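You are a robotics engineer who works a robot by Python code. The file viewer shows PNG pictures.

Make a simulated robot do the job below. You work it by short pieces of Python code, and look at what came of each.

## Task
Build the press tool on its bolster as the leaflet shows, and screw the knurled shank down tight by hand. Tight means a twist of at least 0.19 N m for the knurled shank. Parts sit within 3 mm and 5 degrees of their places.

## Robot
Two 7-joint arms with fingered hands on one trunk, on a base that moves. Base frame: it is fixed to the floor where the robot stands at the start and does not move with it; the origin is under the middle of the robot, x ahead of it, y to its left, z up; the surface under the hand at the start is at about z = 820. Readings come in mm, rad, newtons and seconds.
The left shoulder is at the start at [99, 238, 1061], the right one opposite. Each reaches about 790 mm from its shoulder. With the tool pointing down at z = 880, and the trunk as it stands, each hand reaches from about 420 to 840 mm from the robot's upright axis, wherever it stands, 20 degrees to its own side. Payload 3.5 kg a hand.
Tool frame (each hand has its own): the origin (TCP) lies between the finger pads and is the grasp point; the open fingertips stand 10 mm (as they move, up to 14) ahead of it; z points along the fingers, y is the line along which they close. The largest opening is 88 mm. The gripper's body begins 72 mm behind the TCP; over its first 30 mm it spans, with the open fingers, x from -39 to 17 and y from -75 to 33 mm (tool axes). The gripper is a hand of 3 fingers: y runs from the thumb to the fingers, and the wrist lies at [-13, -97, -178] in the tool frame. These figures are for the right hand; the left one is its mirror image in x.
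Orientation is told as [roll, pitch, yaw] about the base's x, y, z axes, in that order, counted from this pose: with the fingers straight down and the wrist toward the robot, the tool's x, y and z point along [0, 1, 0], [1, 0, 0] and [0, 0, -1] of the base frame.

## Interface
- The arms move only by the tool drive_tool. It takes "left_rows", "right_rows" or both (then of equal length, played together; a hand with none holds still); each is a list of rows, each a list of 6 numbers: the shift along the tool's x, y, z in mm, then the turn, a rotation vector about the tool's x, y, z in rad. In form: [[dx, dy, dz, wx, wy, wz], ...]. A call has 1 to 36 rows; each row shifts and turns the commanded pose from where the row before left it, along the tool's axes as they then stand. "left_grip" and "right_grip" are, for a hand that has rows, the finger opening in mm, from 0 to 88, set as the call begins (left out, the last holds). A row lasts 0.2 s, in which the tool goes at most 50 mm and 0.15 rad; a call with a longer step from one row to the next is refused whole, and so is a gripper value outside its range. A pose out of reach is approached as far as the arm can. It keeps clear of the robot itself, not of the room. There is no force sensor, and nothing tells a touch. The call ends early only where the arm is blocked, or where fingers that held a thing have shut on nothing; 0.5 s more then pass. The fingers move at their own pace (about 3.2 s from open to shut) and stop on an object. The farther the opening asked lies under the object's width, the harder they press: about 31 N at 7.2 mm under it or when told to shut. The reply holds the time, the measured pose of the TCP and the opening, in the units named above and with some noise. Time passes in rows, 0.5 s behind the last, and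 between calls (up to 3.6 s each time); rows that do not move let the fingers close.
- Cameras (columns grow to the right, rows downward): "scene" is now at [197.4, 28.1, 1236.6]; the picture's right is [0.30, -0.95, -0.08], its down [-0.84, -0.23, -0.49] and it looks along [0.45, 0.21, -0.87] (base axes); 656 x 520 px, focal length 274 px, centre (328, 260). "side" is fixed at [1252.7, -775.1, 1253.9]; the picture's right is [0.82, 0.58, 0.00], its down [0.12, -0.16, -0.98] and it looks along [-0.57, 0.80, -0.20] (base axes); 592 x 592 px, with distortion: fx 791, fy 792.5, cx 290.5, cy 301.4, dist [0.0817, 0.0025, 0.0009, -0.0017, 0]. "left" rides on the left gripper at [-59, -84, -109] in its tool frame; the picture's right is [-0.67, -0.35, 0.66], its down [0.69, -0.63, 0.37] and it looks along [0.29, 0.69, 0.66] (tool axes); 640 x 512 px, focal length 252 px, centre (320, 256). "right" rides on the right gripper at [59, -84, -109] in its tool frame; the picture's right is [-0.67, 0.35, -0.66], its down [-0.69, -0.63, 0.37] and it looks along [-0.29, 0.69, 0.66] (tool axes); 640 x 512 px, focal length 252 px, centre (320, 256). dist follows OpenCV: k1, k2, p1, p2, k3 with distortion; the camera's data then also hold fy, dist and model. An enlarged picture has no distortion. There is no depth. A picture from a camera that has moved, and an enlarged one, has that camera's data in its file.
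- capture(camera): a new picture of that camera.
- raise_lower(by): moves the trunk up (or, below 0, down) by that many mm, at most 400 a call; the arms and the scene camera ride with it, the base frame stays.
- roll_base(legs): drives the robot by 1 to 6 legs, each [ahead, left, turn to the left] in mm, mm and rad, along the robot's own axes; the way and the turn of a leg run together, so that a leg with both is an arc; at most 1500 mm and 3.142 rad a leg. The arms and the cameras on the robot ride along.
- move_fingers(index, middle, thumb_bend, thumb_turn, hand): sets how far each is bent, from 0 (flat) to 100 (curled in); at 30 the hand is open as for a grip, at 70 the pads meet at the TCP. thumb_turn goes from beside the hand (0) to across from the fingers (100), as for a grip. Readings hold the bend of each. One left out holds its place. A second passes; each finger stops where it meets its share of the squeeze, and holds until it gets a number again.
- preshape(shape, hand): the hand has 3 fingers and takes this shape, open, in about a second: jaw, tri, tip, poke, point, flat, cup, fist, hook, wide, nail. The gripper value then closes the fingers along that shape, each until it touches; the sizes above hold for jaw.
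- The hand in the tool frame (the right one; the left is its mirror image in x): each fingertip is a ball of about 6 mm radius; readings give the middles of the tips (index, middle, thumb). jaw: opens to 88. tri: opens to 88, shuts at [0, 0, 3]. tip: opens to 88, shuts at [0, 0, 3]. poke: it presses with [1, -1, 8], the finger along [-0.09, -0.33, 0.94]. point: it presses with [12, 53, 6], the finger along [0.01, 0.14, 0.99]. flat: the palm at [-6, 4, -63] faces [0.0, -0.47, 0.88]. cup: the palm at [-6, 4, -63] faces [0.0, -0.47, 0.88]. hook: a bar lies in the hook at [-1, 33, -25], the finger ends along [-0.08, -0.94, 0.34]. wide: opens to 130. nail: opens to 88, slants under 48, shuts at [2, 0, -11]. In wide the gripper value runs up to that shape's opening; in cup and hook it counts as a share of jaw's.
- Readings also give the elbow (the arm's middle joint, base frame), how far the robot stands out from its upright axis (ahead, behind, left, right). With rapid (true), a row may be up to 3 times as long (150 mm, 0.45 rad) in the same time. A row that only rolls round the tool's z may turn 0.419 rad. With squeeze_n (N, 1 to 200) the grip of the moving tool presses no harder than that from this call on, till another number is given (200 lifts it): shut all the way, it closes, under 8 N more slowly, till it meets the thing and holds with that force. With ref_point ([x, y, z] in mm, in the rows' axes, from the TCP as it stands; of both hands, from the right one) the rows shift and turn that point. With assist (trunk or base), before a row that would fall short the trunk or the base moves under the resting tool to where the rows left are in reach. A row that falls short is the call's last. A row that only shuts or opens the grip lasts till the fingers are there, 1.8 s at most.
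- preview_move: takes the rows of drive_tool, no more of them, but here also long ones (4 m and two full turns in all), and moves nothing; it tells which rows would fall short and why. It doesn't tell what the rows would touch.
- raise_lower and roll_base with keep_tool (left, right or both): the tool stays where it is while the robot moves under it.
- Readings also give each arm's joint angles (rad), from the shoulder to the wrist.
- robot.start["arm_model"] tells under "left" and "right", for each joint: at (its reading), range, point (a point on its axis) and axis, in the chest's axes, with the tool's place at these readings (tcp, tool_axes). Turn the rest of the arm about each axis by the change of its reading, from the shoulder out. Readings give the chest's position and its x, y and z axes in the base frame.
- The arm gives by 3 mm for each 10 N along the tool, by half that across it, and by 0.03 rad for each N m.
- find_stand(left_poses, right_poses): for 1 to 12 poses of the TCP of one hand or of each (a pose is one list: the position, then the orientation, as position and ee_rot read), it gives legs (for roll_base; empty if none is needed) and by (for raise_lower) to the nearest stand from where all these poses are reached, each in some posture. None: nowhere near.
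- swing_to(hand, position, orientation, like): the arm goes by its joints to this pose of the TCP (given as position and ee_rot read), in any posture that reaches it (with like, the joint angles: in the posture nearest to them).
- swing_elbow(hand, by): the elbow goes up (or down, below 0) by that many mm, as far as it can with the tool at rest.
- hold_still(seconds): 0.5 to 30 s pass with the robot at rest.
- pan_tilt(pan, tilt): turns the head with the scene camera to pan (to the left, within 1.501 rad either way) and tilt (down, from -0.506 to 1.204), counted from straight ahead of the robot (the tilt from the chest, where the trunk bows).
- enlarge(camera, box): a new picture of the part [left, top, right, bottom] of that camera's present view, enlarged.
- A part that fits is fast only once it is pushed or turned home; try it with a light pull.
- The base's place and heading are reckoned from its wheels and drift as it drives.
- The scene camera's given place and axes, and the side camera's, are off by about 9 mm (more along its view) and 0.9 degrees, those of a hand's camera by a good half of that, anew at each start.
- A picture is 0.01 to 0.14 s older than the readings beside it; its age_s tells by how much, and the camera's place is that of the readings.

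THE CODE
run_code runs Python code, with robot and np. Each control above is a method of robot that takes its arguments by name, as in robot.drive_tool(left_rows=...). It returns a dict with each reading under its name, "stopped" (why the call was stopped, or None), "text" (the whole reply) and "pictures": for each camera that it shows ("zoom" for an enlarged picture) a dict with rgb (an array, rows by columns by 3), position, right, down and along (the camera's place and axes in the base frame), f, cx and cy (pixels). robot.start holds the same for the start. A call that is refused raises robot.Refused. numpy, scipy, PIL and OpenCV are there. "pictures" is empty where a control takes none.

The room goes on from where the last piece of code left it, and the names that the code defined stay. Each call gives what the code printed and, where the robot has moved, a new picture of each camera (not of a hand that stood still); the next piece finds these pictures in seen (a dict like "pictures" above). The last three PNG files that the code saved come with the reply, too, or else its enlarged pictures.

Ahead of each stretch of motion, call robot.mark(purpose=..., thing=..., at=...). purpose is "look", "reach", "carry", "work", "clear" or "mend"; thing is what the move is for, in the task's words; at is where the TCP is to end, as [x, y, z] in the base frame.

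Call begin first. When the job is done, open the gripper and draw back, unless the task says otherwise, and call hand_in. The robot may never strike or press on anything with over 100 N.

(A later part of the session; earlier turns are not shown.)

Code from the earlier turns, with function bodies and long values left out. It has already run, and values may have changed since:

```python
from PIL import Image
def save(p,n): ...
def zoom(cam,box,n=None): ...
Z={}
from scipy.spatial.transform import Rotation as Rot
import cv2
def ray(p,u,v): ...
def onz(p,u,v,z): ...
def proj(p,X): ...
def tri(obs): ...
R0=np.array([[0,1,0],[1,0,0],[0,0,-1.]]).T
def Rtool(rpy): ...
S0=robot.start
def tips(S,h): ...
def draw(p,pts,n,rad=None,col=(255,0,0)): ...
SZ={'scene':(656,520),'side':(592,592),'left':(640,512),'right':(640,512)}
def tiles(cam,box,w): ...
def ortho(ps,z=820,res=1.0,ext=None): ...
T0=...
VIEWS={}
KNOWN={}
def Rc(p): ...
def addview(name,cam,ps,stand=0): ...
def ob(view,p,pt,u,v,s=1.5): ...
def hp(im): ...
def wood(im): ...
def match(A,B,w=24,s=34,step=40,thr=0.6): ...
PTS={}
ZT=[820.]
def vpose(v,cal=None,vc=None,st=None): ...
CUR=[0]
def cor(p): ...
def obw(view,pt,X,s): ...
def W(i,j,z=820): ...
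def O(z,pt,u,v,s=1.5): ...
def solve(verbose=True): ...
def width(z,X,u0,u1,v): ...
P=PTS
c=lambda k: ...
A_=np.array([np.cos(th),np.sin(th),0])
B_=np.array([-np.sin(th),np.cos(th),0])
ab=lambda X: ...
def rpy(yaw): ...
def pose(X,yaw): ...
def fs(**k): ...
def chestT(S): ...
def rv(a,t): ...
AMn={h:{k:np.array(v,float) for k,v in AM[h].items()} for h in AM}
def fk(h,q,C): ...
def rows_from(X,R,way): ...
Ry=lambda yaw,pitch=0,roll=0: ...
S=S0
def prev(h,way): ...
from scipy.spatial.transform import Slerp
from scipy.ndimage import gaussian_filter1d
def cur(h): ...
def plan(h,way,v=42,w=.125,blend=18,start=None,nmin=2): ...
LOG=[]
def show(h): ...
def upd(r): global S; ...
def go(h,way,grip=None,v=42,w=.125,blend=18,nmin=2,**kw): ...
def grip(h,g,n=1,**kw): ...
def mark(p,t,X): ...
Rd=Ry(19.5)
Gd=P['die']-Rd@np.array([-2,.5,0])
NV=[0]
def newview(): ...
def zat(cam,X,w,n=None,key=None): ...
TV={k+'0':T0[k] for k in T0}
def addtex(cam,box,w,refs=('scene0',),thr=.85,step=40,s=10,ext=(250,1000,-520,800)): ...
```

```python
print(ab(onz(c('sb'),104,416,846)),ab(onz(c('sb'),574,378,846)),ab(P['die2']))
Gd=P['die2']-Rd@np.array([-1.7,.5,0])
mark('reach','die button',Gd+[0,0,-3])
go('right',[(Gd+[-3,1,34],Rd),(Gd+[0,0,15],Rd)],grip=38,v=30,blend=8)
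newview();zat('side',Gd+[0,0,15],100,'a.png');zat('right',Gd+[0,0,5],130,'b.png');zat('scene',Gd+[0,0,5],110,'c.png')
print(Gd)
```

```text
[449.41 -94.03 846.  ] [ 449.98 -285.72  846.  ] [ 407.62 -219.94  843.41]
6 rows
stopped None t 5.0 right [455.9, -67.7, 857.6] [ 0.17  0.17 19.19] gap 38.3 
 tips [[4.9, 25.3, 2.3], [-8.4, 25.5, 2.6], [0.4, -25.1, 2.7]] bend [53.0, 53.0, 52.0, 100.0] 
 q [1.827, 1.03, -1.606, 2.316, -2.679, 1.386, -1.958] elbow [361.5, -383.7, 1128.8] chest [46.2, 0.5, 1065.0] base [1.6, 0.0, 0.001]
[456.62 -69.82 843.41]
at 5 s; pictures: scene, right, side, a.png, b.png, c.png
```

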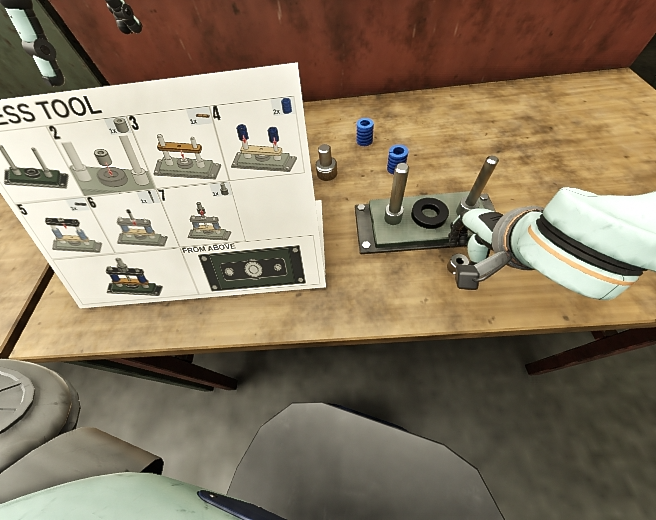

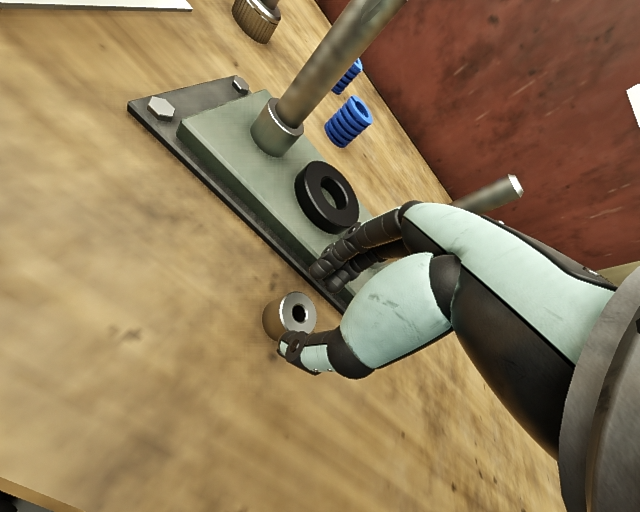

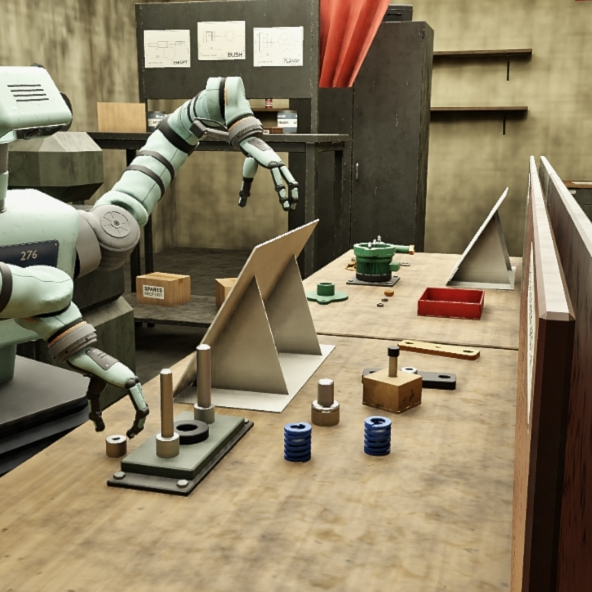

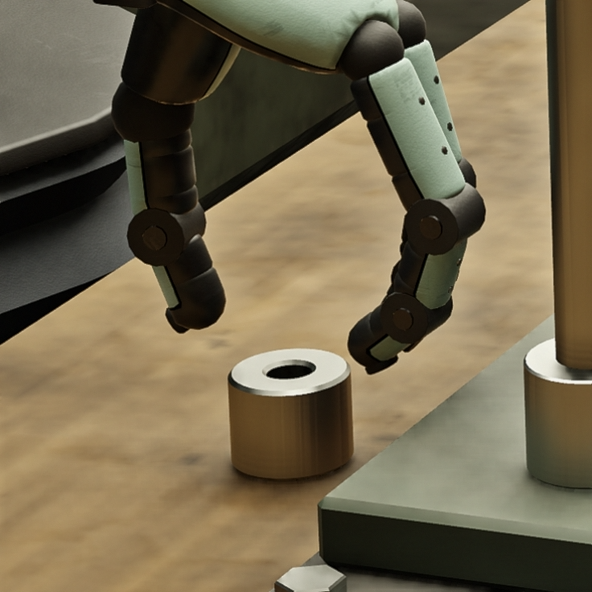

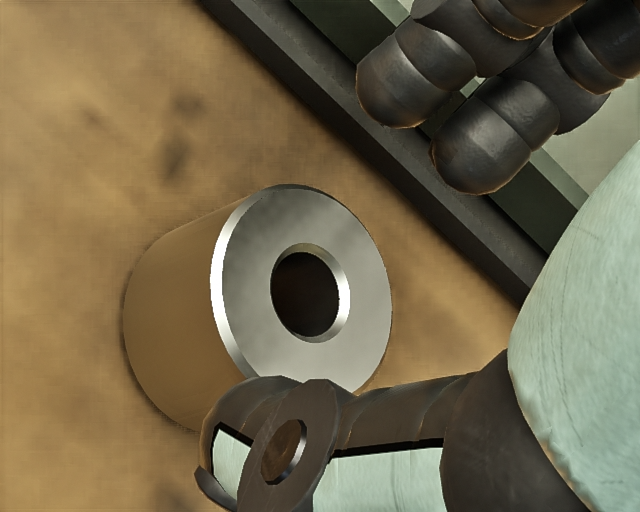

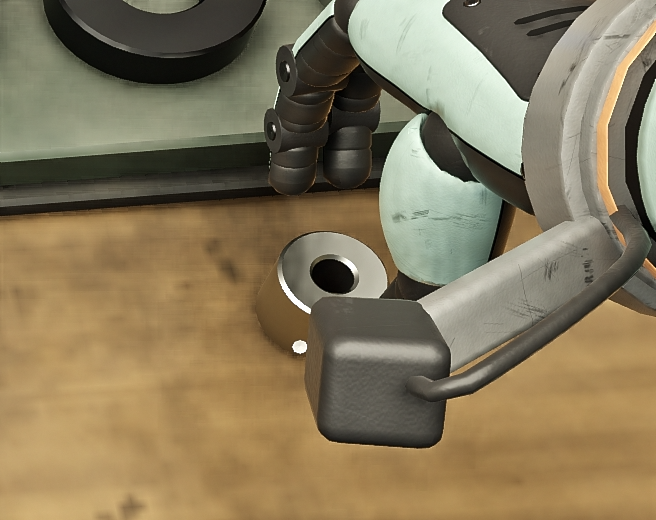

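```python
r=robot.capture(camera='right');print(r['text'],r.keys());print(r['pictures']['right']['position'],S['pictures']['right']['position'],seen['right']['position'])
for n,X in zip('imt',tips(S,'right')): KNOWN['right'+n+'2']=(X,1.0)
O('side','die2',289,369.5);O('right','die2',310,293);O('scene','die2',335,275)
O('side','rightt2',198,303,3);O('side','rightm2',375,342,3);O('right','righti2',396,89,3);O('right','rightm2',471,156,3);O('scene','righti2',291,173,2);O('scene','rightm2',347,168,2)
B=addtex('right',[0,0,560,512],280,refs=('scene0',))
solve()
zat('side',Gd+[0,0,15],100,'a.png');
```

```text
taken dict_keys(['stopped', 'text', 'taken', 'pictures'])
Traceback (most recent call last):
  File "code19", line 2, in <module>
    r=robot.capture(camera='right');print(r['text'],r.keys());print(r['pictures']['right']['position'],S['pictures']['right']['position'],seen['right']['position'])
                                                                                                       ~~~~~~~~~~~~~^^^^^^^^^
KeyError: 'right'
at 5 s; pictures: none, as the robot has not moved
```

```python
print(r['pictures']['right']['position'],seen['right']['position'],Z['right']['position'])
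CT={}
for h in ['left','right']:
    p=S0['pictures'][h];R=Rtool(S0[h+'_ee_rot']);CT[h]=(R.T@(p['position']-S0[h+'_position']),R.T@Rc(p));print(CT[h][0],np.round(CT[h][1],4).tolist())
X,R=cur('right');print(R.T@(Z['right']['position']-X),np.round(R.T@Rc(Z['right']),4).tolist())
L=LOG[0];R=Rtool(L['right_ee_rot']);print(R.T@(VIEWS['right1']['pos']-L['right_position']),np.round(R.T@VIEWS['right1']['R'],4).tolist())
for n,X in zip('imt',tips(S,'right')): KNOWN['right'+n+'2']=(X,1.0)
O('side','die2',289,369.5);O('right','die2',310,293);O('scene','die2',335,275)
O('side','rightt2',198,303,3);O('side','rightm2',375,342,3);O('right','righti2',396,89,3);O('right','rightm2',471,156,3);O('scene','righti2',291,173,2);O('scene','rightm2',347,168,2)
B=addtex('right',[0,0,560,512],280,refs=('scene0',))
solve()
Image.fromarray(B[::4,::4]).save('a.png')
```

```text
[357.4 -41.4 967. ] [357.4 -41.4 967. ] [357.4 -41.4 967. ]
[ -59.69  -84.09 -108.5 ] [[-0.6699, 0.684, 0.2887], [-0.3469, -0.6322, 0.6928], [0.6564, 0.3639, 0.6608]]
[  59.8   -83.22 -108.23] [[-0.6703, -0.686, -0.283], [0.349, -0.6279, 0.6956], [-0.6549, 0.3675, 0.6603]]
[  57.55  -84.71 -108.97] [[-0.6682, -0.6866, -0.2865], [0.3481, -0.6289, 0.6952], [-0.6575, 0.3648, 0.6593]]
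[  60.12  -82.6  -109.72] [[-0.6714, -0.6846, -0.2838], [0.3473, -0.629, 0.6955], [-0.6547, 0.3684, 0.6601]]
right2 scene0 30 [3.34 3.07]
table z 821.66 median res 0.30 470
scene [-1.83  2.43  4.83] [ 1.15 -0.55  0.34]
side [ 4.4  -5.36  1.53] [-0.63 -0.33 -0.46]
left [-5.4  -1.02 -7.43] [ 0.22 -0.01 -0.19]
right [ 1.29 -1.62  4.54] [-0.48  0.24 -0.15]
outliers [('left0', 'leftt0', np.float64(2.7))] 10
postL [515.83  45.02 958.91] 
postR [556.97 -71.5  959.16] 
die [388.84 -43.23 843.37] 
punch [665.65 336.14 917.96] 
b1 [538.32 107.48 834.71] 
b2 [458.02  79.02 834.23] 
b3 [ 613.95 -105.07  834.62] 
b4 [ 533.23 -133.91  834.77] 
ring [535.96 -13.2  859.44] 
sprF [744.34 150.2  865.94] 
sprN [668.07  64.67 866.19] 
shank [623.22 202.1  886.85] 
boss [635.2  454.21 847.2 ] 
topB [691.59 480.32 837.02] 
strC [589.31 670.55 832.82] 
blk1 [703.34 367.29 868.9 ] 
blk2 [696.46 298.49 868.68] 
rightt0 [ 493.61 -139.45 1189.38] [-0.69  0.55 -0.71]
rightm0 [ 594.03 -149.22 1187.38] [ 0.44  0.58 -0.22]
righti0 [ 593.06 -134.61 1188.7 ] [-0.13  1.29 -0.81]
leftt0 [ 359.73  326.14 1132.25] [-0.37 -1.46 -0.1 ]
lefti0 [ 459.31  321.85 1131.79] [-0.18 -1.35 -0.66]
leftm0 [ 459.34  335.93 1130.47] [-0.08 -0.97 -0.86]
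die2 [457.6  -71.05 843.38] 
rightt1 [358.47 -52.4  882.14] [0.45 0.71 0.27]
rightm1 [416.2  -41.62 881.71] [1.61 1.31 1.29]
rightt2 [431.99 -75.56 855.13] [-0.06  0.01  0.15]
rightm2 [483.12 -68.5  855.18] [ 0.39 -1.25  0.28]
righti2 [478.07 -55.35 854.8 ] [-0.11 -0.6  -0.44]
at 5 s; pictures: a.png
```

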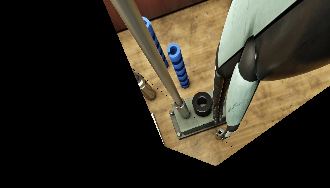

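```python
Mr=np.array([[-0.6700,-0.6853,-0.2855],[0.3478,-0.6295,0.6948],[-0.6559,0.3662,0.6601]]);U,_,V=np.linalg.svd(Mr);Mr=U@V
D=np.diag([-1,1,1.]);CT={'right':(np.array([59.3,-83.7,-108.7]),Mr),'left':(np.array([-59.3,-83.7,-108.7]),D@Mr@D)}
def cur(h):
    p=robot.capture(camera=h)['pictures'][h];R=Rc(p)@CT[h][1].T;return p['position']-R@CT[h][0],R
def eul(R): return Rot.from_matrix(R@R0.T).as_euler('xyz',degrees=True)
def now(h):
    X,R=cur(h);print('now',h,X,eul(R));return X,R
now('right')
Gd=P['die2']-Rd@np.array([-1.7,.5,0]);print(Gd)
go('right',[(Gd+[0,0,-2.5],Rd)],v=12)
grip('right',0,squeeze_n=14)
newview();zat('side',Gd+[0,0,15],100,'a.png');zat('right',Gd+[0,0,0],130,'b.png');
```

```text
now right [455.65 -69.84 858.03] [ 0.04  0.16 19.24]
[456.56 -69.61 843.38]
4 rows
stopped None t 6.2 right [458.9, -67.8, 841.8] [ 0.06 -0.29 19.77] gap 38.2 
 tips [[4.9, 25.3, 2.3], [-8.5, 23.9, 3.5], [0.4, -25.1, 2.7]] bend [53.0, 53.0, 52.0, 100.0] 
 q [1.791, 1.014, -1.628, 2.304, -2.738, 1.37, -1.941] elbow [367.0, -383.2, 1118.3] chest [45.9, 0.4, 1065.0] base [1.6, 0.0, 0.001]
stopped None t 7.7 right [459.2, -67.7, 841.6] [ 0.06 -0.29 19.77] gap 20.8 
 tips [[5.0, 15.8, 3.1], [-10.2, 15.6, 2.5], [1.3, -18.6, 2.4]] bend [62.0, 61.0, 58.0, 100.0] 
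 q [1.791, 1.014, -1.628, 2.304, -2.738, 1.37, -1.941] elbow [367.0, -383.2, 1118.3] chest [46.4, 0.4, 1065.0] base [1.6, 0.0, 0.001]
at 8 s; pictures: scene, right, side, a.png, b.png
```

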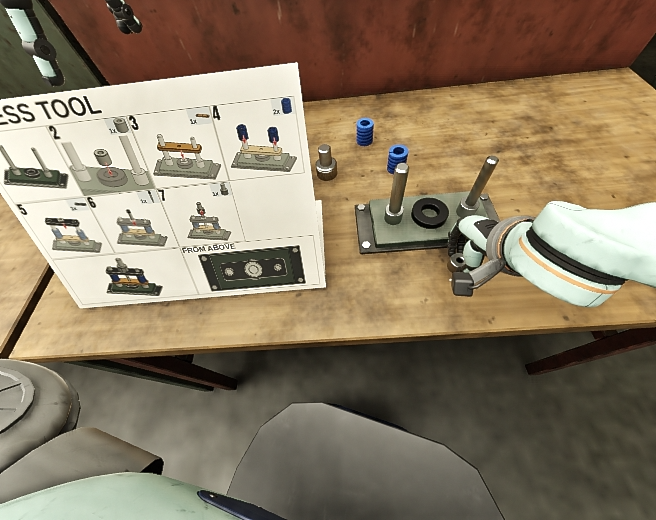

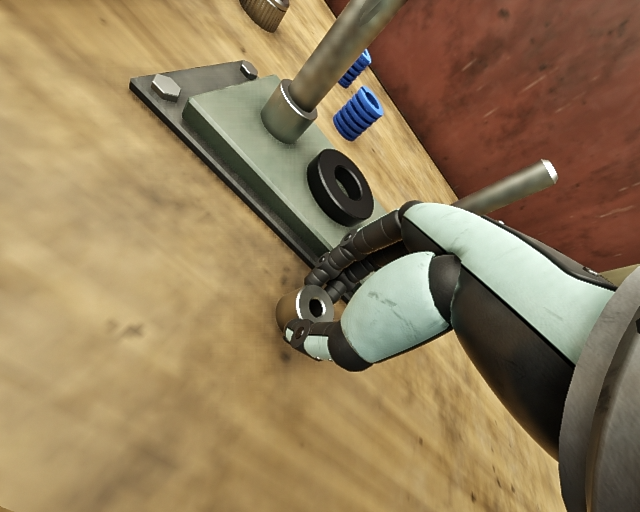

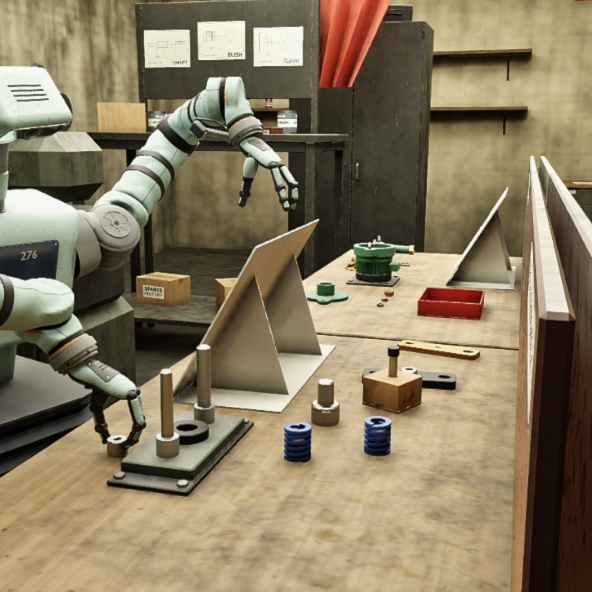

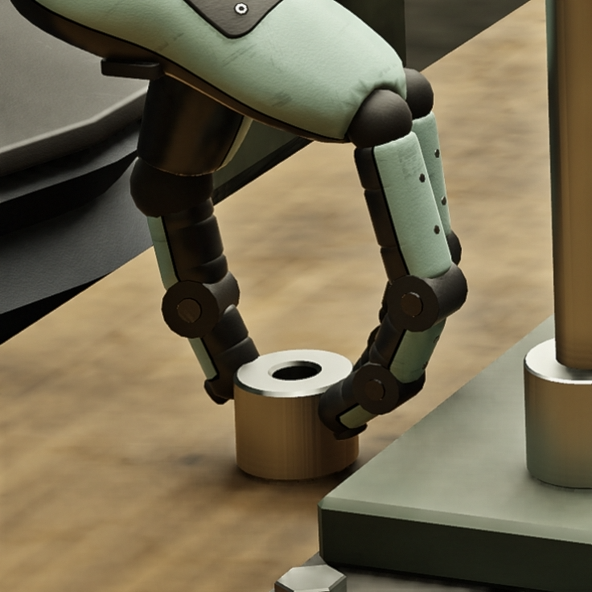

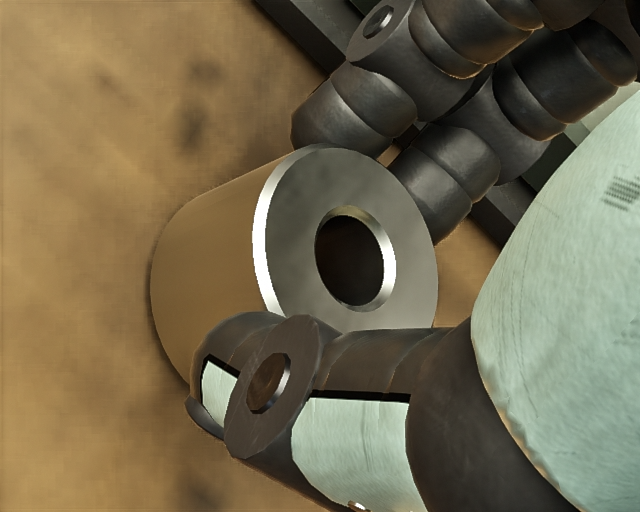

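```python
X,R=now('right');Dp,e=tri([(c('side'),296.5,370),(c('right'),356,258)]);od=R.T@(Dp-X);print(Dp,e,od)
CMD={'right':(np.array([459.6,-67.3,840.5]),Ry(19.6,-.1,-.05)),'left':(np.array([410.,327.8,1134.2]),Ry(-.05,.05,-.05))}
def go(h,way,grip=None,v=42,w=.125,blend=18,nmin=2,**kw):
    pl=plan(h,way,v,w,blend,start=CMD[h],nmin=nmin);rows=rows_from(*CMD[h],pl);a={h+'_rows':rows}
    if grip is not None:a[h+'_grip']=grip
    upd(robot.drive_tool(**a,**kw));CMD[h]=pl[-1];print(len(rows),'rows; cmd',CMD[h][0],eul(CMD[h][1]));show(h)
T=P['ring']-Rd@od;T[2]=884
mark('carry','die button',[T[0],T[1],870])
go('right',[([462,-65,897],Rd),(T+[-2,-2,13],Rd),(T,Rd)],v=28,blend=8)
```

```text
now right [459.14 -69.69 842.03] [ 0.13 -0.17 19.75]
[460.31 -71.65 843.98] [0.23 0.23] [-2.23  0.44 -1.96]
8 rows; cmd [534.79 -11.25 884.  ] [ 0.   0.  19.5]
stopped None t 9.7 right [534.1, -11.5, 883.6] [ 0.06  0.17 19.6 ] gap 19.0 
 tips [[5.8, 14.1, 2.9], [-10.0, 15.4, 4.1], [1.4, -19.2, 2.1]] bend [63.0, 61.0, 58.0, 100.0] 
 q [1.897, 0.84, -1.548, 1.937, -2.463, 1.3, -2.138] elbow [386.2, -331.6, 1133.7] chest [46.7, 0.6, 1065.0] base [1.6, 0.0, 0.001]
at 10 s; pictures: scene, right, side
```

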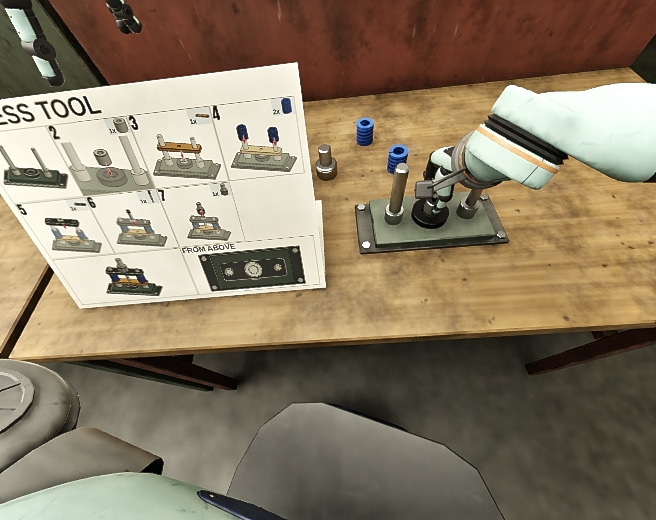

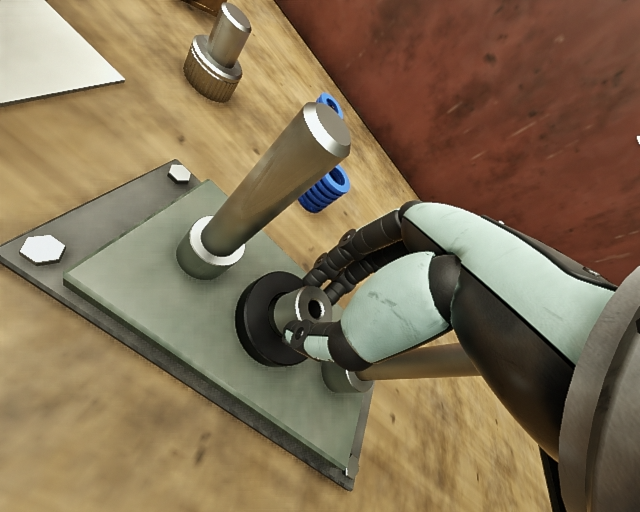

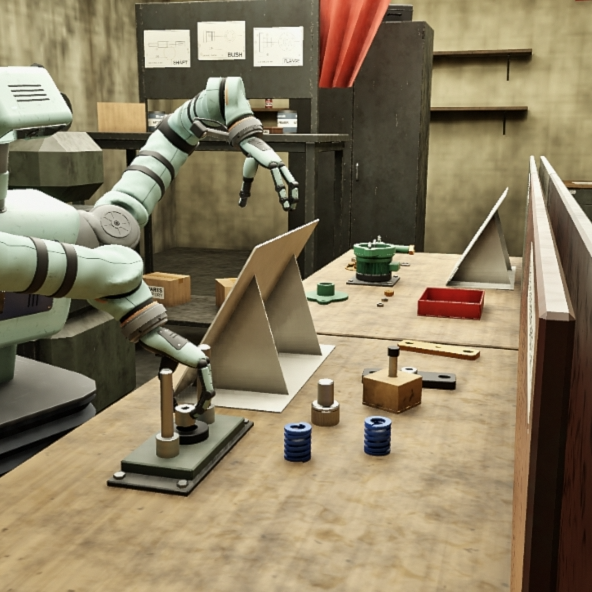

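```python
X,R=now('right');newview();zat('side',X-[0,0,10],100,'a.png');zat('right',X-[0,0,15],130,'b.png');zat('scene',X-[0,0,10],110,'c.png');print(X+R@od-P['ring'])
```

```text
now right [534.86 -12.51 886.87] [ 0.08  0.16 19.73]
[ 0.08 -1.26 29.39]
at 10 s; pictures: a.png, b.png, c.png
```

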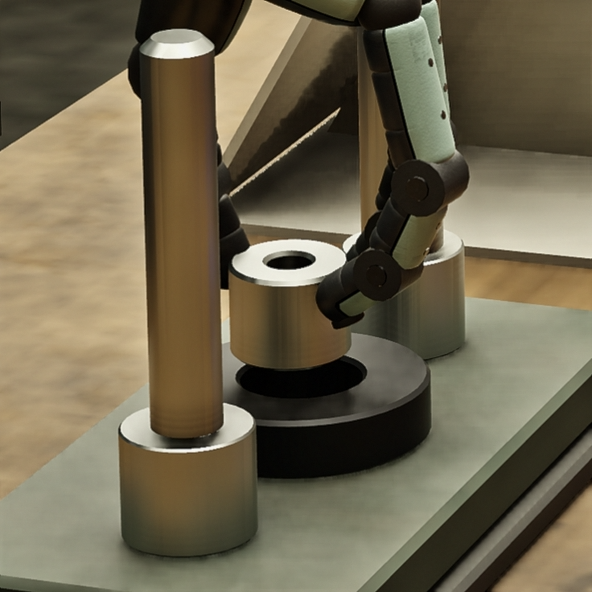

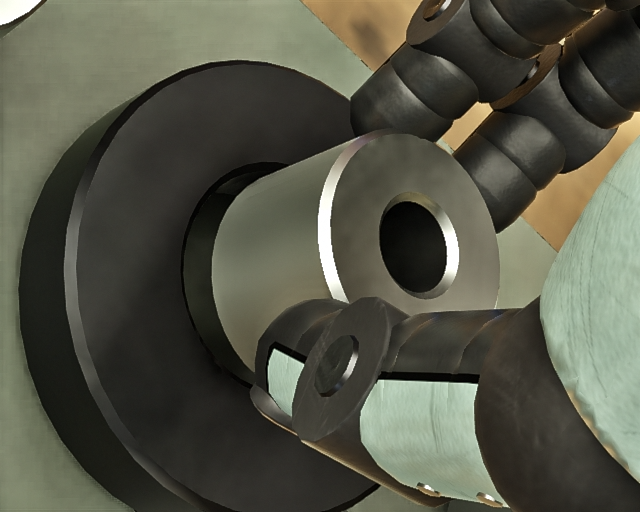

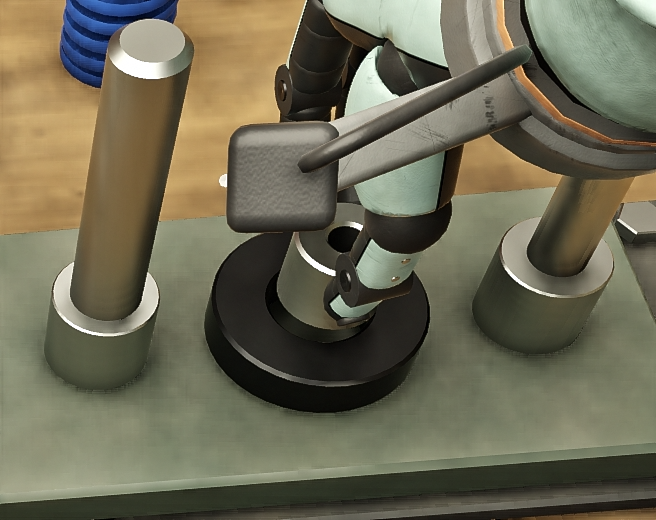

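```python
print(tri([(c('side'),288,260),(c('scene'),345,239)]),tri([(c('side'),288,260),(c('right'),418,245)]),P['ring'])
print('from reading',np.array(S['right_position'])+Rtool(S['right_ee_rot'])@od)
def circ(C,r,ax=(0,0,1),n=48):
    ax=np.array(ax,float);ax/=np.linalg.norm(ax);u=np.cross(ax,[1,0,0]);u/=np.linalg.norm(u);v=np.cross(ax,u);t=np.linspace(0,2*np.pi,n,endpoint=False)
    return np.array(C)+r*(np.outer(np.cos(t),u)+np.outer(np.sin(t),v))
def over(z,sets,n):
    p=cor(Z[z]);im=p['rgb'].copy()
    for pts,col in zip(sets,[(255,0,0),(0,255,0),(0,255,255),(255,0,255),(255,255,0)]*5):
        for u,v in proj(p,pts):
            if abs(u)<3000 and abs(v)<3000: cv2.circle(im,(int(round(u-.5)),int(round(v-.5))),1,col,-1)
    Image.fromarray(im).save(n)
Dp=tri([(c('side'),288,260),(c('scene'),345,239)])[0]
for z,n in zip(['side','right','scene'],'abc'): over(z,[circ(P['ring'],15),circ(P['ring'],29),circ(Dp,13),circ(Dp-[0,0,21],14)],n+'.png')
```

```text
(array([533.48, -13.89, 887.18]), array([0.32, 0.32])) (array([534.89, -15.2 , 887.87]), array([0.43, 0.43])) [535.96 -13.2  859.44]
from reading [535.27 -13.45 885.56]
at 10 s; pictures: a.png, b.png, c.png
```

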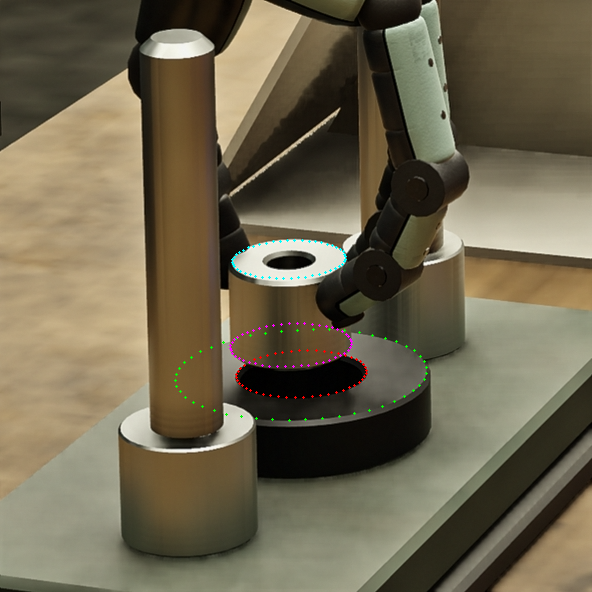

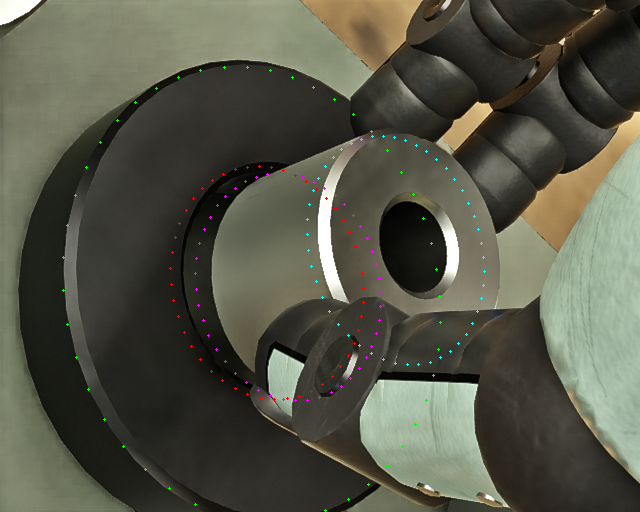

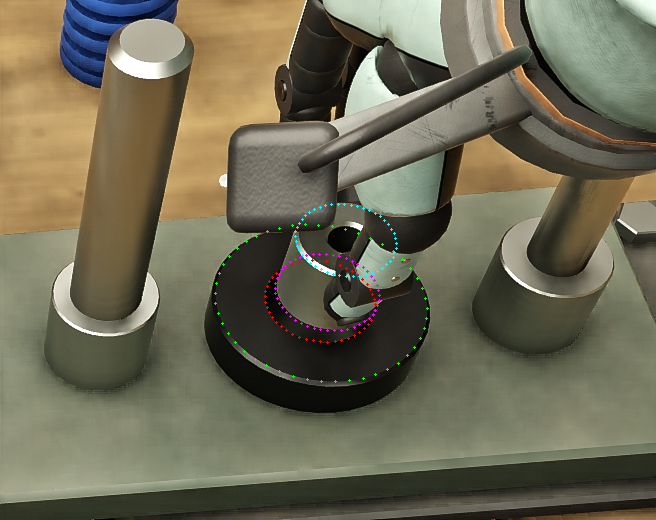

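```python
C=CMD['right'][0]
go('right',[(C+[2.2,.9,-2.5],Rd),(C+[2.2,.9,-15.5],Rd)],v=5,blend=0.5)
newview();X=np.array(S['right_position']);zat('side',X-[0,0,10],100,'a.png');zat('scene',X-[0,0,10],110,'c.png');
```

```text
6 rows; cmd [536.99 -10.35 868.5 ] [ 0.   0.  19.5]
stopped None t 11.0 right [535.6, -9.8, 869.0] [ 0.06  0.11 19.71] gap 20.5 
 tips [[5.8, 14.1, 2.9], [-8.3, 14.5, 2.1], [-0.4, -18.7, 1.9]] bend [63.0, 62.0, 59.0, 100.0] 
 q [1.868, 0.822, -1.562, 1.927, -2.501, 1.283, -2.115] elbow [391.2, -330.9, 1126.5] chest [46.5, 0.8, 1065.0] base [1.6, 0.0, 0.001]
at 11 s; pictures: scene, right, side, a.png, c.png
```

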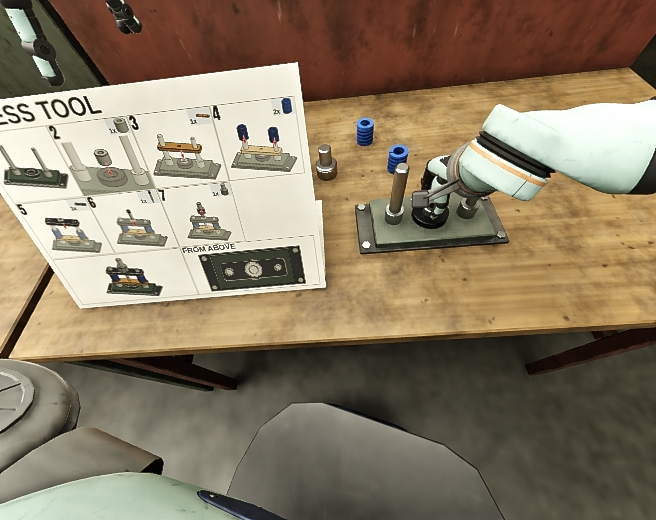

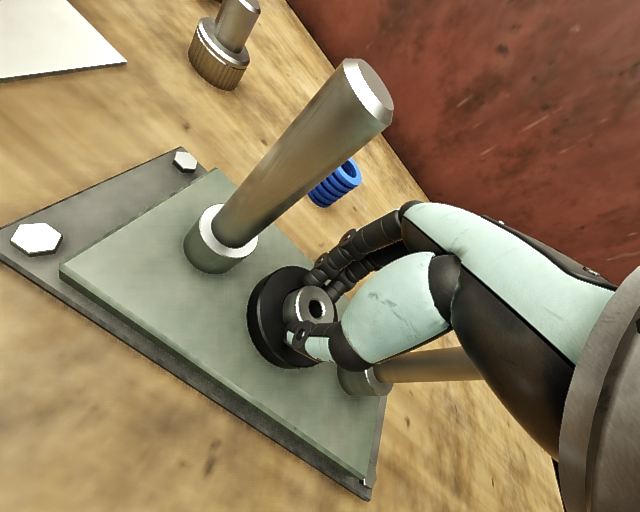

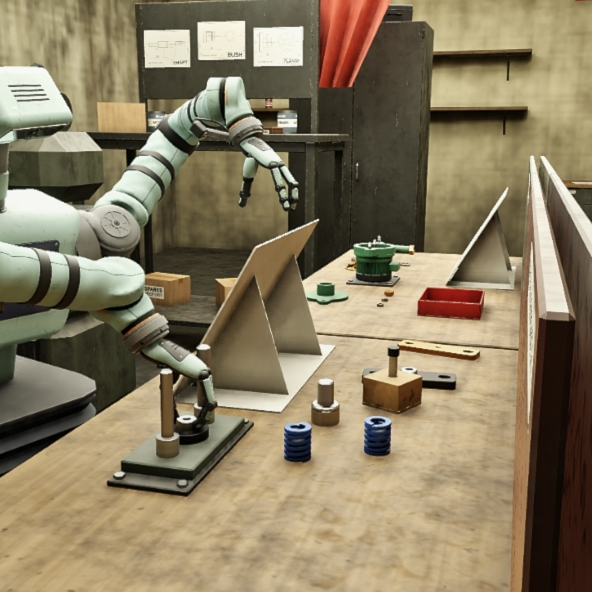

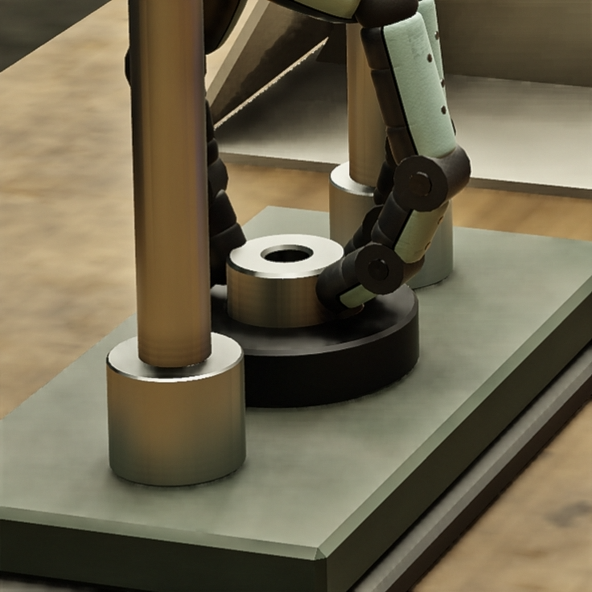

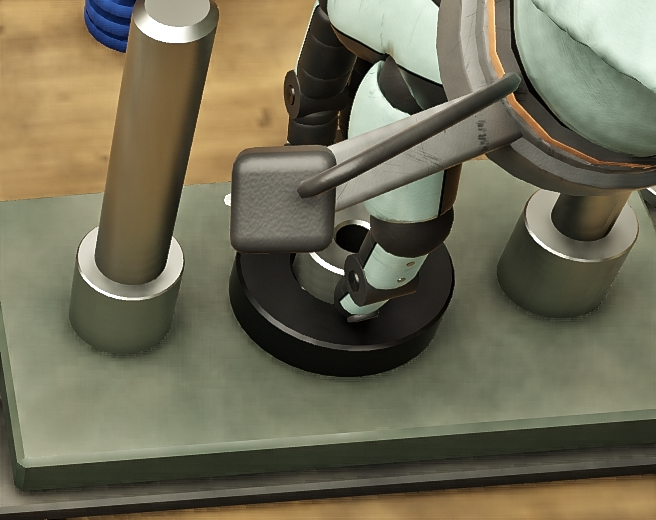

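```python
print(tri([(c('side'),286.5,254),(c('scene'),353,237)]))
ba=lambda a,b,z=0:a*A_+b*B_+np.array([0,0,z])
def chest_at(a,b,hd,dz=0,bow=.2485,cx=44.6):
    Q=Rot.from_euler('z',np.radians(hd+19.5)).as_matrix()
    return ba(a,b)+Q@np.array([cx,0,1065+dz]),Q@Rot.from_euler('y',bow).as_matrix()
def jac(h,q,C):
    X,R,pts,axs=fk(h,q,C);return X,R,pts,np.vstack([np.cross(axs,X-pts).T/300,axs.T])
def ik(h,q,C,Xt,Rt,it=60,lim=True):
    q=np.array(q,float);rg=AMn[h]['range']
    for _ in range(it):
        X,R,pts,J=jac(h,q,C);e=np.r_[(Xt-X)/300,Rot.from_matrix(Rt@R.T).as_rotvec()]
        if np.linalg.norm(e)<1e-3:break
        d=J.T@np.linalg.solve(J@J.T+1e-3*np.eye(6),e);q+=d*min(1,.25/np.abs(d).max())
        if lim:q=np.clip(q,rg[:,0],rg[:,1])
    return q,np.linalg.norm(e),pts
LF0=np.array([388.,-4,822]);LFu=np.array([149.,0,264.5]);LFl=np.linalg.norm(LFu);LFu/=LFl
def dleaf(Xs):
    q=np.stack([Xs@A_,Xs@B_,Xs[...,2]],-1)-LF0;s=np.clip(q@LFu,0,LFl);t=np.clip(q[...,1],0,428)
    return np.linalg.norm(q-s[...,None]*LFu-t[...,None]*np.array([0,1,0]),axis=-1)
def armpts(pts): return np.vstack([np.linspace(pts[i],pts[j],10) for i,j in[(1,3),(3,4),(4,5),(5,6)]])
def swivel(h,q,C,Xt,Rt,n=14,st=.1):
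    out=[];rg=AMn[h]['range']
    for sg in(1,-1):
        qq=q.copy();last=None
        for k in range(n):
            X,R,pts,J=jac(h,qq,C);nv=np.linalg.svd(J)[2][-1]
            if last is None: nv=nv*sg*np.sign(nv[np.argmax(abs(nv))])
            elif nv@last<0:nv=-nv
            last=nv
            if k or sg==1: out.append((sg*k,qq.copy(),pts))
            qq,e,pts=ik(h,qq+nv*st*2,C,Xt,Rt,lim=False)
            if e>2e-3 or (qq<rg[:,0]).any() or (qq>rg[:,1]).any():break
    return sorted(out,key=lambda o:o[0])
def test(h,st,X,yaw,q0=None,full=False,**k):
    C=chest_at(*st,**k);q,e,pts=ik(h,S[h+'_joint angles'] if q0 is None else q0,C,np.array(X,float),Ry(yaw+19.5))
    print(st,'err %.3f'%e,'q',q,'sh',ab(pts[1]).round(),'el',ab(pts[3]).round(),'clear %.0f'%dleaf(armpts(pts)).min())
    if e<2e-3:
        sw=swivel(h,q,C,np.array(X,float),Ry(yaw+19.5));print('    ',[(int(p[3,2]),int(dleaf(armpts(p)).min())) for _,_,p in sw[::2]])
    return q
GS=np.r_[P['strC'][:2],831];GT=np.r_[P['boss'][:2],832]
print('stripper')
for st in [(50,300,-45),(50,400,-45),(50,450,-60),(50,400,-30),(50,500,-45)]: test('left',st,GS,-103.5)
print('top')
for st in [(50,100,-45),(50,200,-45),(50,300,-45),(50,400,-45),(50,300,-30)]: test('left',st,GT,-85)
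print('place')
for st in [(50,100,-45),(50,200,-45),(50,0,-45),(30,-100,-20),(0,0,-19.5),(30,-200,0)]: test('left',st,np.r_[P['ring'][:2],880],0)
```

```text
(array([535.46, -12.97, 871.48]), array([0.28, 0.28]))
stripper
(50, 300, -45) err 0.039 q [ 0.4   1.59 -0.36  0.95  2.86 -1.7  -1.14] sh [ 281.  407. 1056.] el [ 535.  573. 1055.] clear 111
(50, 400, -45) err 0.005 q [ 0.87  1.61 -0.91  1.1   2.86 -1.44 -1.1 ] sh [ 286.  500. 1060.] el [ 556.  636. 1072.] clear 170
(50, 450, -60) err 0.517 q [ 1.89  1.92 -2.39  1.14  2.86 -1.31 -1.42] sh [ 303.  476. 1076.] el [ 571.  599. 1143.] clear 148
(50, 400, -30) err 0.000 q [ 1.19  1.06 -0.64  0.81  2.42 -1.79 -0.83] sh [ 255.  554. 1064.] el [ 544.  624. 1007.] clear 183
     [(1050, 188), (1029, 187), (1006, 183), (985, 174), (966, 162), (953, 144), (947, 123), (949, 101), (960, 79)]
(50, 500, -45) err 0.000 q [ 1.08  1.42 -0.93  1.07  2.64 -1.4  -0.89] sh [ 288.  597. 1062.] el [ 577.  684. 1050.] clear 230
     [(1082, 226), (1061, 228), (1037, 229), (1009, 227), (979, 221), (951, 210), (927, 193), (913, 170), (910, 142)]
top
(50, 100, -45) err 0.226 q [ 2.06  1.95 -2.45  1.38  2.86 -1.04 -1.28] sh [ 287.  190. 1079.] el [ 510.  383. 1144.] clear 44
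(50, 200, -45) err 0.000 q [ 1.24  1.82 -1.48  1.5   2.82 -0.87 -1.  ] sh [ 288.  295. 1065.] el [ 536.  457. 1129.] clear 47
     [(1136, 50), (1129, 46), (1121, 43), (1111, 41), (1097, 42), (1073, 43), (1035, 41), (989, 27)]
(50, 300, -45) err 0.000 q [ 0.94  1.55 -0.86  1.45  2.34 -0.99 -0.5 ] sh [ 287.  399. 1060.] el [ 563.  521. 1066.] clear 72
     [(1139, 65), (1123, 65), (1106, 67), (1088, 70), (1065, 72), (1036, 70), (999, 64), (957, 53), (917, 33), (886, 9), (867, 6)]
(50, 400, -45) err 0.000 q [ 0.94  1.08 -0.4   1.28  1.88 -1.4  -0.15] sh [ 287.  499. 1060.] el [574. 534. 971.] clear 98
     [(1135, 89), (1115, 94), (1093, 100), (1068, 105), (1039, 106), (1007, 105), (971, 98), (936, 85), (906, 64), (887, 38), (883, 14), (893, 0), (913, 11)]
(50, 300, -30) err 0.525 q [-1.15  2.57  1.19  1.    2.86 -0.9  -0.89] sh [ 225.  472. 1072.] el [ 512.  516. 1157.] clear 103
place
(50, 100, -45) err 0.636 q [-1.15  2.57  1.48  1.86  1.91 -2.    2.92] sh [ 263.  221. 1072.] el [ 549.  187. 1164.] clear 39
(50, 200, -45) err 1.092 q [-1.15  2.57  1.47  1.62  1.93 -1.98  2.89] sh [ 263.  321. 1072.] el [ 549.  287. 1166.] clear 51
(50, 0, -45) err 0.188 q [-1.13  2.57  1.4   2.16  1.87 -1.96  2.96] sh [ 263.  121. 1072.] el [ 548.   87. 1167.] clear 52
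(30, -100, -20) err 0.545 q [-1.15  2.57  1.51  2.1   1.69 -1.83  2.66] sh [ 172.  100. 1072.] el [ 446.  190. 1165.] clear 80
(0, 0, -19.5) err 1.028 q [-1.11  2.57  1.49  1.87  1.73 -1.81  2.66] sh [ 140.  201. 1071.] el [ 411.  292. 1172.] clear 10
(30, -200, 0) err 0.708 q [-1.14  2.57  1.51  2.1   1.54 -1.64  2.38] sh [  95.   36. 1072.] el [ 321.  213. 1168.] clear 61
at 11 s; pictures: none, as the robot has not moved
```

```python
rng=np.random.default_rng(0)
def allsol(h,C,X,R,n=60):
    rg=AMn[h]['range'];out=[]
    for _ in range(n):
        q0=rng.uniform(rg[:,0],rg[:,1]);q0[:4]=[rng.uniform(0,2.5),rng.uniform(.3,2),rng.uniform(-2,.5),rng.uniform(1,2)]
        q,e,pts=ik(h,q0,C,np.array(X,float),R,it=40)
        if e<2e-3: out.append((q,pts,dleaf(armpts(pts)).min(),np.minimum(q-rg[:,0],rg[:,1]-q).min()))
    return sorted(out,key=lambda o:(o[0][5]>0,-o[1][3,2]))
def rep(h,st,X,yaw,R=None,n=40,**k):
    o=allsol(h,chest_at(*st,**k),X,Ry(yaw+19.5) if R is None else R,n);print(st,k,len(o));last=None
    for q,pts,cl,m in o:
        if last is not None and abs(pts[3,2]-last[0])<50 and (q[5]>0)==last[1]:continue
        if pts[3,2]<960: continue
        last=(pts[3,2],q[5]>0);print('    ',q,'el',ab(pts[3]).round(),'clear %.0f margin %.2f'%(cl,m))
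print('place')
for st in [(50,100,-45),(50,-50,-45),(30,-100,-20),(30,-250,-20),(30,-200,0),(30,-200,20)]: rep('left',st,np.r_[P['ring'][:2],880],0)
print('top')
for st in [(50,300,-45),(50,400,-45),(50,300,-30)]: rep('left',st,GT,-85);rep('left',st,GT,-85,dz=120,bow=.15,cx=30)
```

```text
place
(50, 100, -45) {} 19
     [ 1.93  0.82 -1.61  1.91  1.93 -2.09  2.99] el [ 551.   55. 1139.] clear 37 margin 0.01
     [ 1.55  0.75 -1.14  1.9   2.11 -2.74 -3.  ] el [ 560.   62. 1037.] clear 12 margin 0.00
     [ 2.22  0.76 -1.96  1.9  -2.26  1.69 -1.29] el [ 516.   39. 1207.] clear 98 margin 0.60
     [ 1.79  0.81 -1.44  1.91 -2.84  2.28 -1.74] el [ 559.   59. 1105.] clear 9 margin 0.02
     [ 1.54  0.74 -1.13  1.9   2.86  2.76 -2.25] el [ 560.   62. 1035.] clear 11 margin 0.00
(50, -50, -45) {} 11
     [ 1.47  1.19 -1.16  2.47  2.16 -2.63 -2.9 ] el [ 591.   39. 1070.] clear 3 margin 0.05
     [ 1.71  1.24 -1.44  2.47 -2.86  2.31 -1.61] el [ 587.   34. 1119.] clear 28 margin 0.00
(30, -100, -20) {} 13
     [ 2.58  0.59 -2.3   2.15  1.61 -1.08  2.68] el [ 412.   -6. 1287.] clear 177 margin 0.27
     [ 1.64  0.8  -1.26  2.16  1.8  -2.32  2.83] el [ 510.   88. 1065.] clear 13 margin 0.17
     [ 1.98  0.84 -1.64  2.16 -2.64  1.88 -1.59] el [ 500.   75. 1154.] clear 64 margin 0.23
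     [ 1.77  0.83 -1.41  2.16 -2.86  2.14 -1.83] el [ 509.   85. 1101.] clear 31 margin 0.00
     [ 1.45  0.73 -1.06  2.15  2.86  2.64 -2.4 ] el [ 504.   86. 1011.] clear 0 margin 0.00
(30, -250, -20) {} 2
     [-1.15  2.4   1.36  2.41 -2.64  1.64 -1.68] el [ 425.   87. 1164.] clear 109 margin 0.00
(30, -200, 0) {} 23
     [ 1.79  0.72 -1.4   2.1   1.57 -1.91  2.42] el [ 427.  105. 1097.] clear 85 margin 0.41
     [ 1.54  0.64 -1.13  2.09  1.6  -2.23  2.42] el [ 424.  106. 1023.] clear 61 margin 0.42
     [ 1.36  0.53 -0.94  2.09  1.64 -2.5   2.44] el [411.  93. 965.] clear 48 margin 0.36
     [ 2.42  0.61 -2.06  2.09 -2.28  1.16 -1.33] el [ 384.   33. 1251.] clear 166 margin 0.42
     [ 1.99  0.73 -1.62  2.1  -2.61  1.67 -1.73] el [ 421.   92. 1151.] clear 107 margin 0.26
     [ 1.73  0.71 -1.34  2.1  -2.86  1.98 -2.02] el [ 428.  107. 1081.] clear 79 margin 0.00
(30, -200, 20) {} 17
     [ 2.1   0.31 -1.6   1.73  1.52 -1.44  2.1 ] el [ 341.   86. 1150.] clear 147 margin 0.72
     [ 1.91  0.3  -1.41  1.73  1.48 -1.67  2.08] el [ 347.  100. 1098.] clear 128 margin 0.70
     [ 1.61  0.2  -1.11  1.72  1.4  -2.04  2.03] el [ 340.   96. 1004.] clear 103 margin 0.60
     [ 2.46  0.23 -1.95  1.73 -2.06  0.97 -1.55] el [ 309.   27. 1234.] clear 182 margin 0.51
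     [ 2.17  0.31 -1.67  1.73 -2.37  1.35 -1.79] el [ 336.   77. 1170.] clear 156 margin 0.49
     [ 1.98  0.31 -1.48  1.73 -2.58  1.58 -1.99] el [ 345.   96. 1118.] clear 135 margin 0.28
     [ 1.78  0.27 -1.29  1.73 -2.84  1.83 -2.23] el [ 347.  103. 1059.] clear 117 margin 0.02
top
(50, 300, -45) {} 25
     [ 1.87  1.57 -2.14  1.45  2.86 -0.7  -0.96] el [ 567.  483. 1147.] clear 67 margin 0.00
     [ 1.13  1.59 -1.13  1.46  2.43 -0.9  -0.58] el [ 565.  515. 1087.] clear 70 margin 0.43
     [ 0.76  1.46 -0.55  1.44  2.21 -1.13 -0.39] el [ 561.  524. 1034.] clear 70 margin 0.65
     [ 2.14  1.47 -2.57  1.44 -0.23  0.65  1.56] el [ 566.  454. 1175.] clear 77 margin 0.00
     [ 1.5   1.62 -1.63  1.46 -0.94  0.79  1.99] el [ 567.  502. 1117.] clear 66 margin 0.93
     [ 0.88  1.53 -0.77  1.44 -1.39  1.03  2.13] el [ 563.  522. 1057.] clear 72 margin 0.88
     [ 0.67  1.36 -0.35  1.43 -1.72  1.26  2.13] el [ 557.  522. 1006.] clear 66 margin 0.87
(50, 300, -45) {'dz': 120, 'bow': 0.15, 'cx': 30} 32
     [ 1.54  1.23 -2.3   1.19 -2.72 -0.6  -1.6 ] el [ 580.  421. 1211.] clear 123 margin 0.14
     [ 1.07  1.33 -1.44  1.2   2.63 -0.68 -0.98] el [ 570.  478. 1157.] clear 87 margin 0.23
     [ 1.34  0.2   1.91  1.19  0.03 -1.97 -1.31] el [ 490.  223. 1074.] clear 4 margin 0.60
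     [ 0.53  0.84 -0.    1.17  1.7  -1.46 -0.48] el [ 513.  470. 1006.] clear 42 margin 1.14
     [ 1.65  1.14 -2.57  1.18  0.45  0.67  1.  ] el [ 579.  394. 1223.] clear 133 margin 0.00
     [ 1.19  1.33 -1.65  1.19 -0.65  0.64  1.71] el [ 573.  468. 1171.] clear 94 margin 0.91
     [ 0.64  1.14 -0.57  1.18 -1.66  1.05  1.98] el [ 544.  498. 1076.] clear 68 margin 1.03
     [ 0.54  0.93 -0.15  1.17 -2.11  1.34  1.88] el [ 522.  482. 1024.] clear 53 margin 0.76
(50, 400, -45) {} 30
     [ 2.09  1.17 -2.57  1.28 -2.83 -0.62 -1.23] el [ 573.  466. 1173.] clear 85 margin 0.00
     [ 1.6   1.36 -1.65  1.3   2.49 -0.78 -0.55] el [ 587.  528. 1103.] clear 98 margin 0.37
     [ 1.01  1.18 -0.61  1.28  1.98 -1.25 -0.19] el [580. 542. 999.] clear 104 margin 0.88
     [ 2.09  1.17 -2.57  1.28 -0.01  0.62  1.59] el [ 573.  465. 1173.] clear 85 margin 0.00
     [ 1.57  1.36 -1.6   1.3  -1.09  0.8   2.2 ] el [ 588.  530. 1099.] clear 99 margin 0.80
     [ 1.19  1.3  -0.97  1.29 -1.56  1.05  2.28] el [ 586.  544. 1040.] clear 107 margin 0.72
     [ 0.93  1.07 -0.37  1.28 -2.08  1.42  2.19] el [573. 532. 968.] clear 97 margin 0.78
(50, 400, -45) {'dz': 120, 'bow': 0.15, 'cx': 30} 37
     [ 1.53  1.   -2.22  0.98 -2.86 -0.6  -1.33] el [ 576.  454. 1186.] clear 107 margin 0.00
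     [ 1.1   1.06 -1.23  0.98  2.3  -0.8  -0.68] el [ 571.  508. 1116.] clear 91 margin 0.56
     [ 0.84  0.87 -0.5   0.97  1.8  -1.16 -0.48] el [ 546.  508. 1049.] clear 84 margin 0.94
     [ 0.78  0.53  0.21  0.97  1.33 -1.58 -0.48] el [507. 458. 996.] clear 38 margin 0.93
     [ 1.65  0.89 -2.57  0.97  0.45  0.67  1.22] el [ 570.  423. 1201.] clear 113 margin 0.00
     [ 1.28  1.08 -1.63  0.98 -0.82  0.67  1.91] el [ 577.  492. 1148.] clear 96 margin 0.93
     [ 0.91  0.95 -0.76  0.97 -1.73  1.02  2.07] el [ 557.  513. 1073.] clear 88 margin 0.94
     [ 0.78  0.59  0.09  0.97 -2.61  1.51  1.79] el [ 514.  470. 1002.] clear 51 margin 0.25
(50, 300, -30) {} 28
     [ 2.07  0.95 -2.54  1.17 -2.69 -0.77 -1.32] el [ 545.  435. 1165.] clear 74 margin 0.02
     [ 1.31  1.09 -1.    1.18  2.19 -1.19 -0.41] el [ 550.  514. 1027.] clear 80 margin 0.67
     [ 2.08  0.95 -2.57  1.17  0.08  0.78  1.4 ] el [ 545.  432. 1166.] clear 75 margin 0.00
     [ 1.72  1.15 -1.78  1.18 -0.89  0.86  1.94] el [ 554.  496. 1105.] clear 70 margin 0.79
     [ 1.42  1.13 -1.22  1.18 -1.41  1.08  2.07] el [ 552.  513. 1050.] clear 81 margin 0.93
     [ 1.17  0.98 -0.66  1.17 -1.91  1.38  2.04] el [543. 507. 988.] clear 72 margin 0.95
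(50, 300, -30) {'dz': 120, 'bow': 0.15, 'cx': 30} 34
     [ 1.64  0.69 -2.57  0.8  -2.36 -0.84 -1.52] el [ 540.  400. 1180.] clear 85 margin 0.00
     [ 1.15  0.82 -1.09  0.81  2.25 -1.03 -0.77] el [ 529.  471. 1094.] clear 41 margin 0.61
     [ 1.18  0.1   1.21  0.81  0.44 -1.82 -0.97] el [ 469.  328. 1040.] clear 4 margin 0.50
     [ 1.62  0.71 -2.51  0.8   0.27  0.82  1.22] el [ 541.  405. 1179.] clear 85 margin 0.06
     [ 1.26  0.86 -1.42  0.81 -1.09  0.91  1.77] el [ 537.  466. 1118.] clear 46 margin 0.78
     [ 1.04  0.74 -0.74  0.8  -1.82  1.19  1.81] el [ 519.  468. 1066.] clear 38 margin 0.77
     [ 0.95  0.39  0.23  0.79 -2.86  1.65  1.49] el [ 484.  410. 1015.] clear 1 margin 0.00
at 11 s; pictures: none, as the robot has not moved
```

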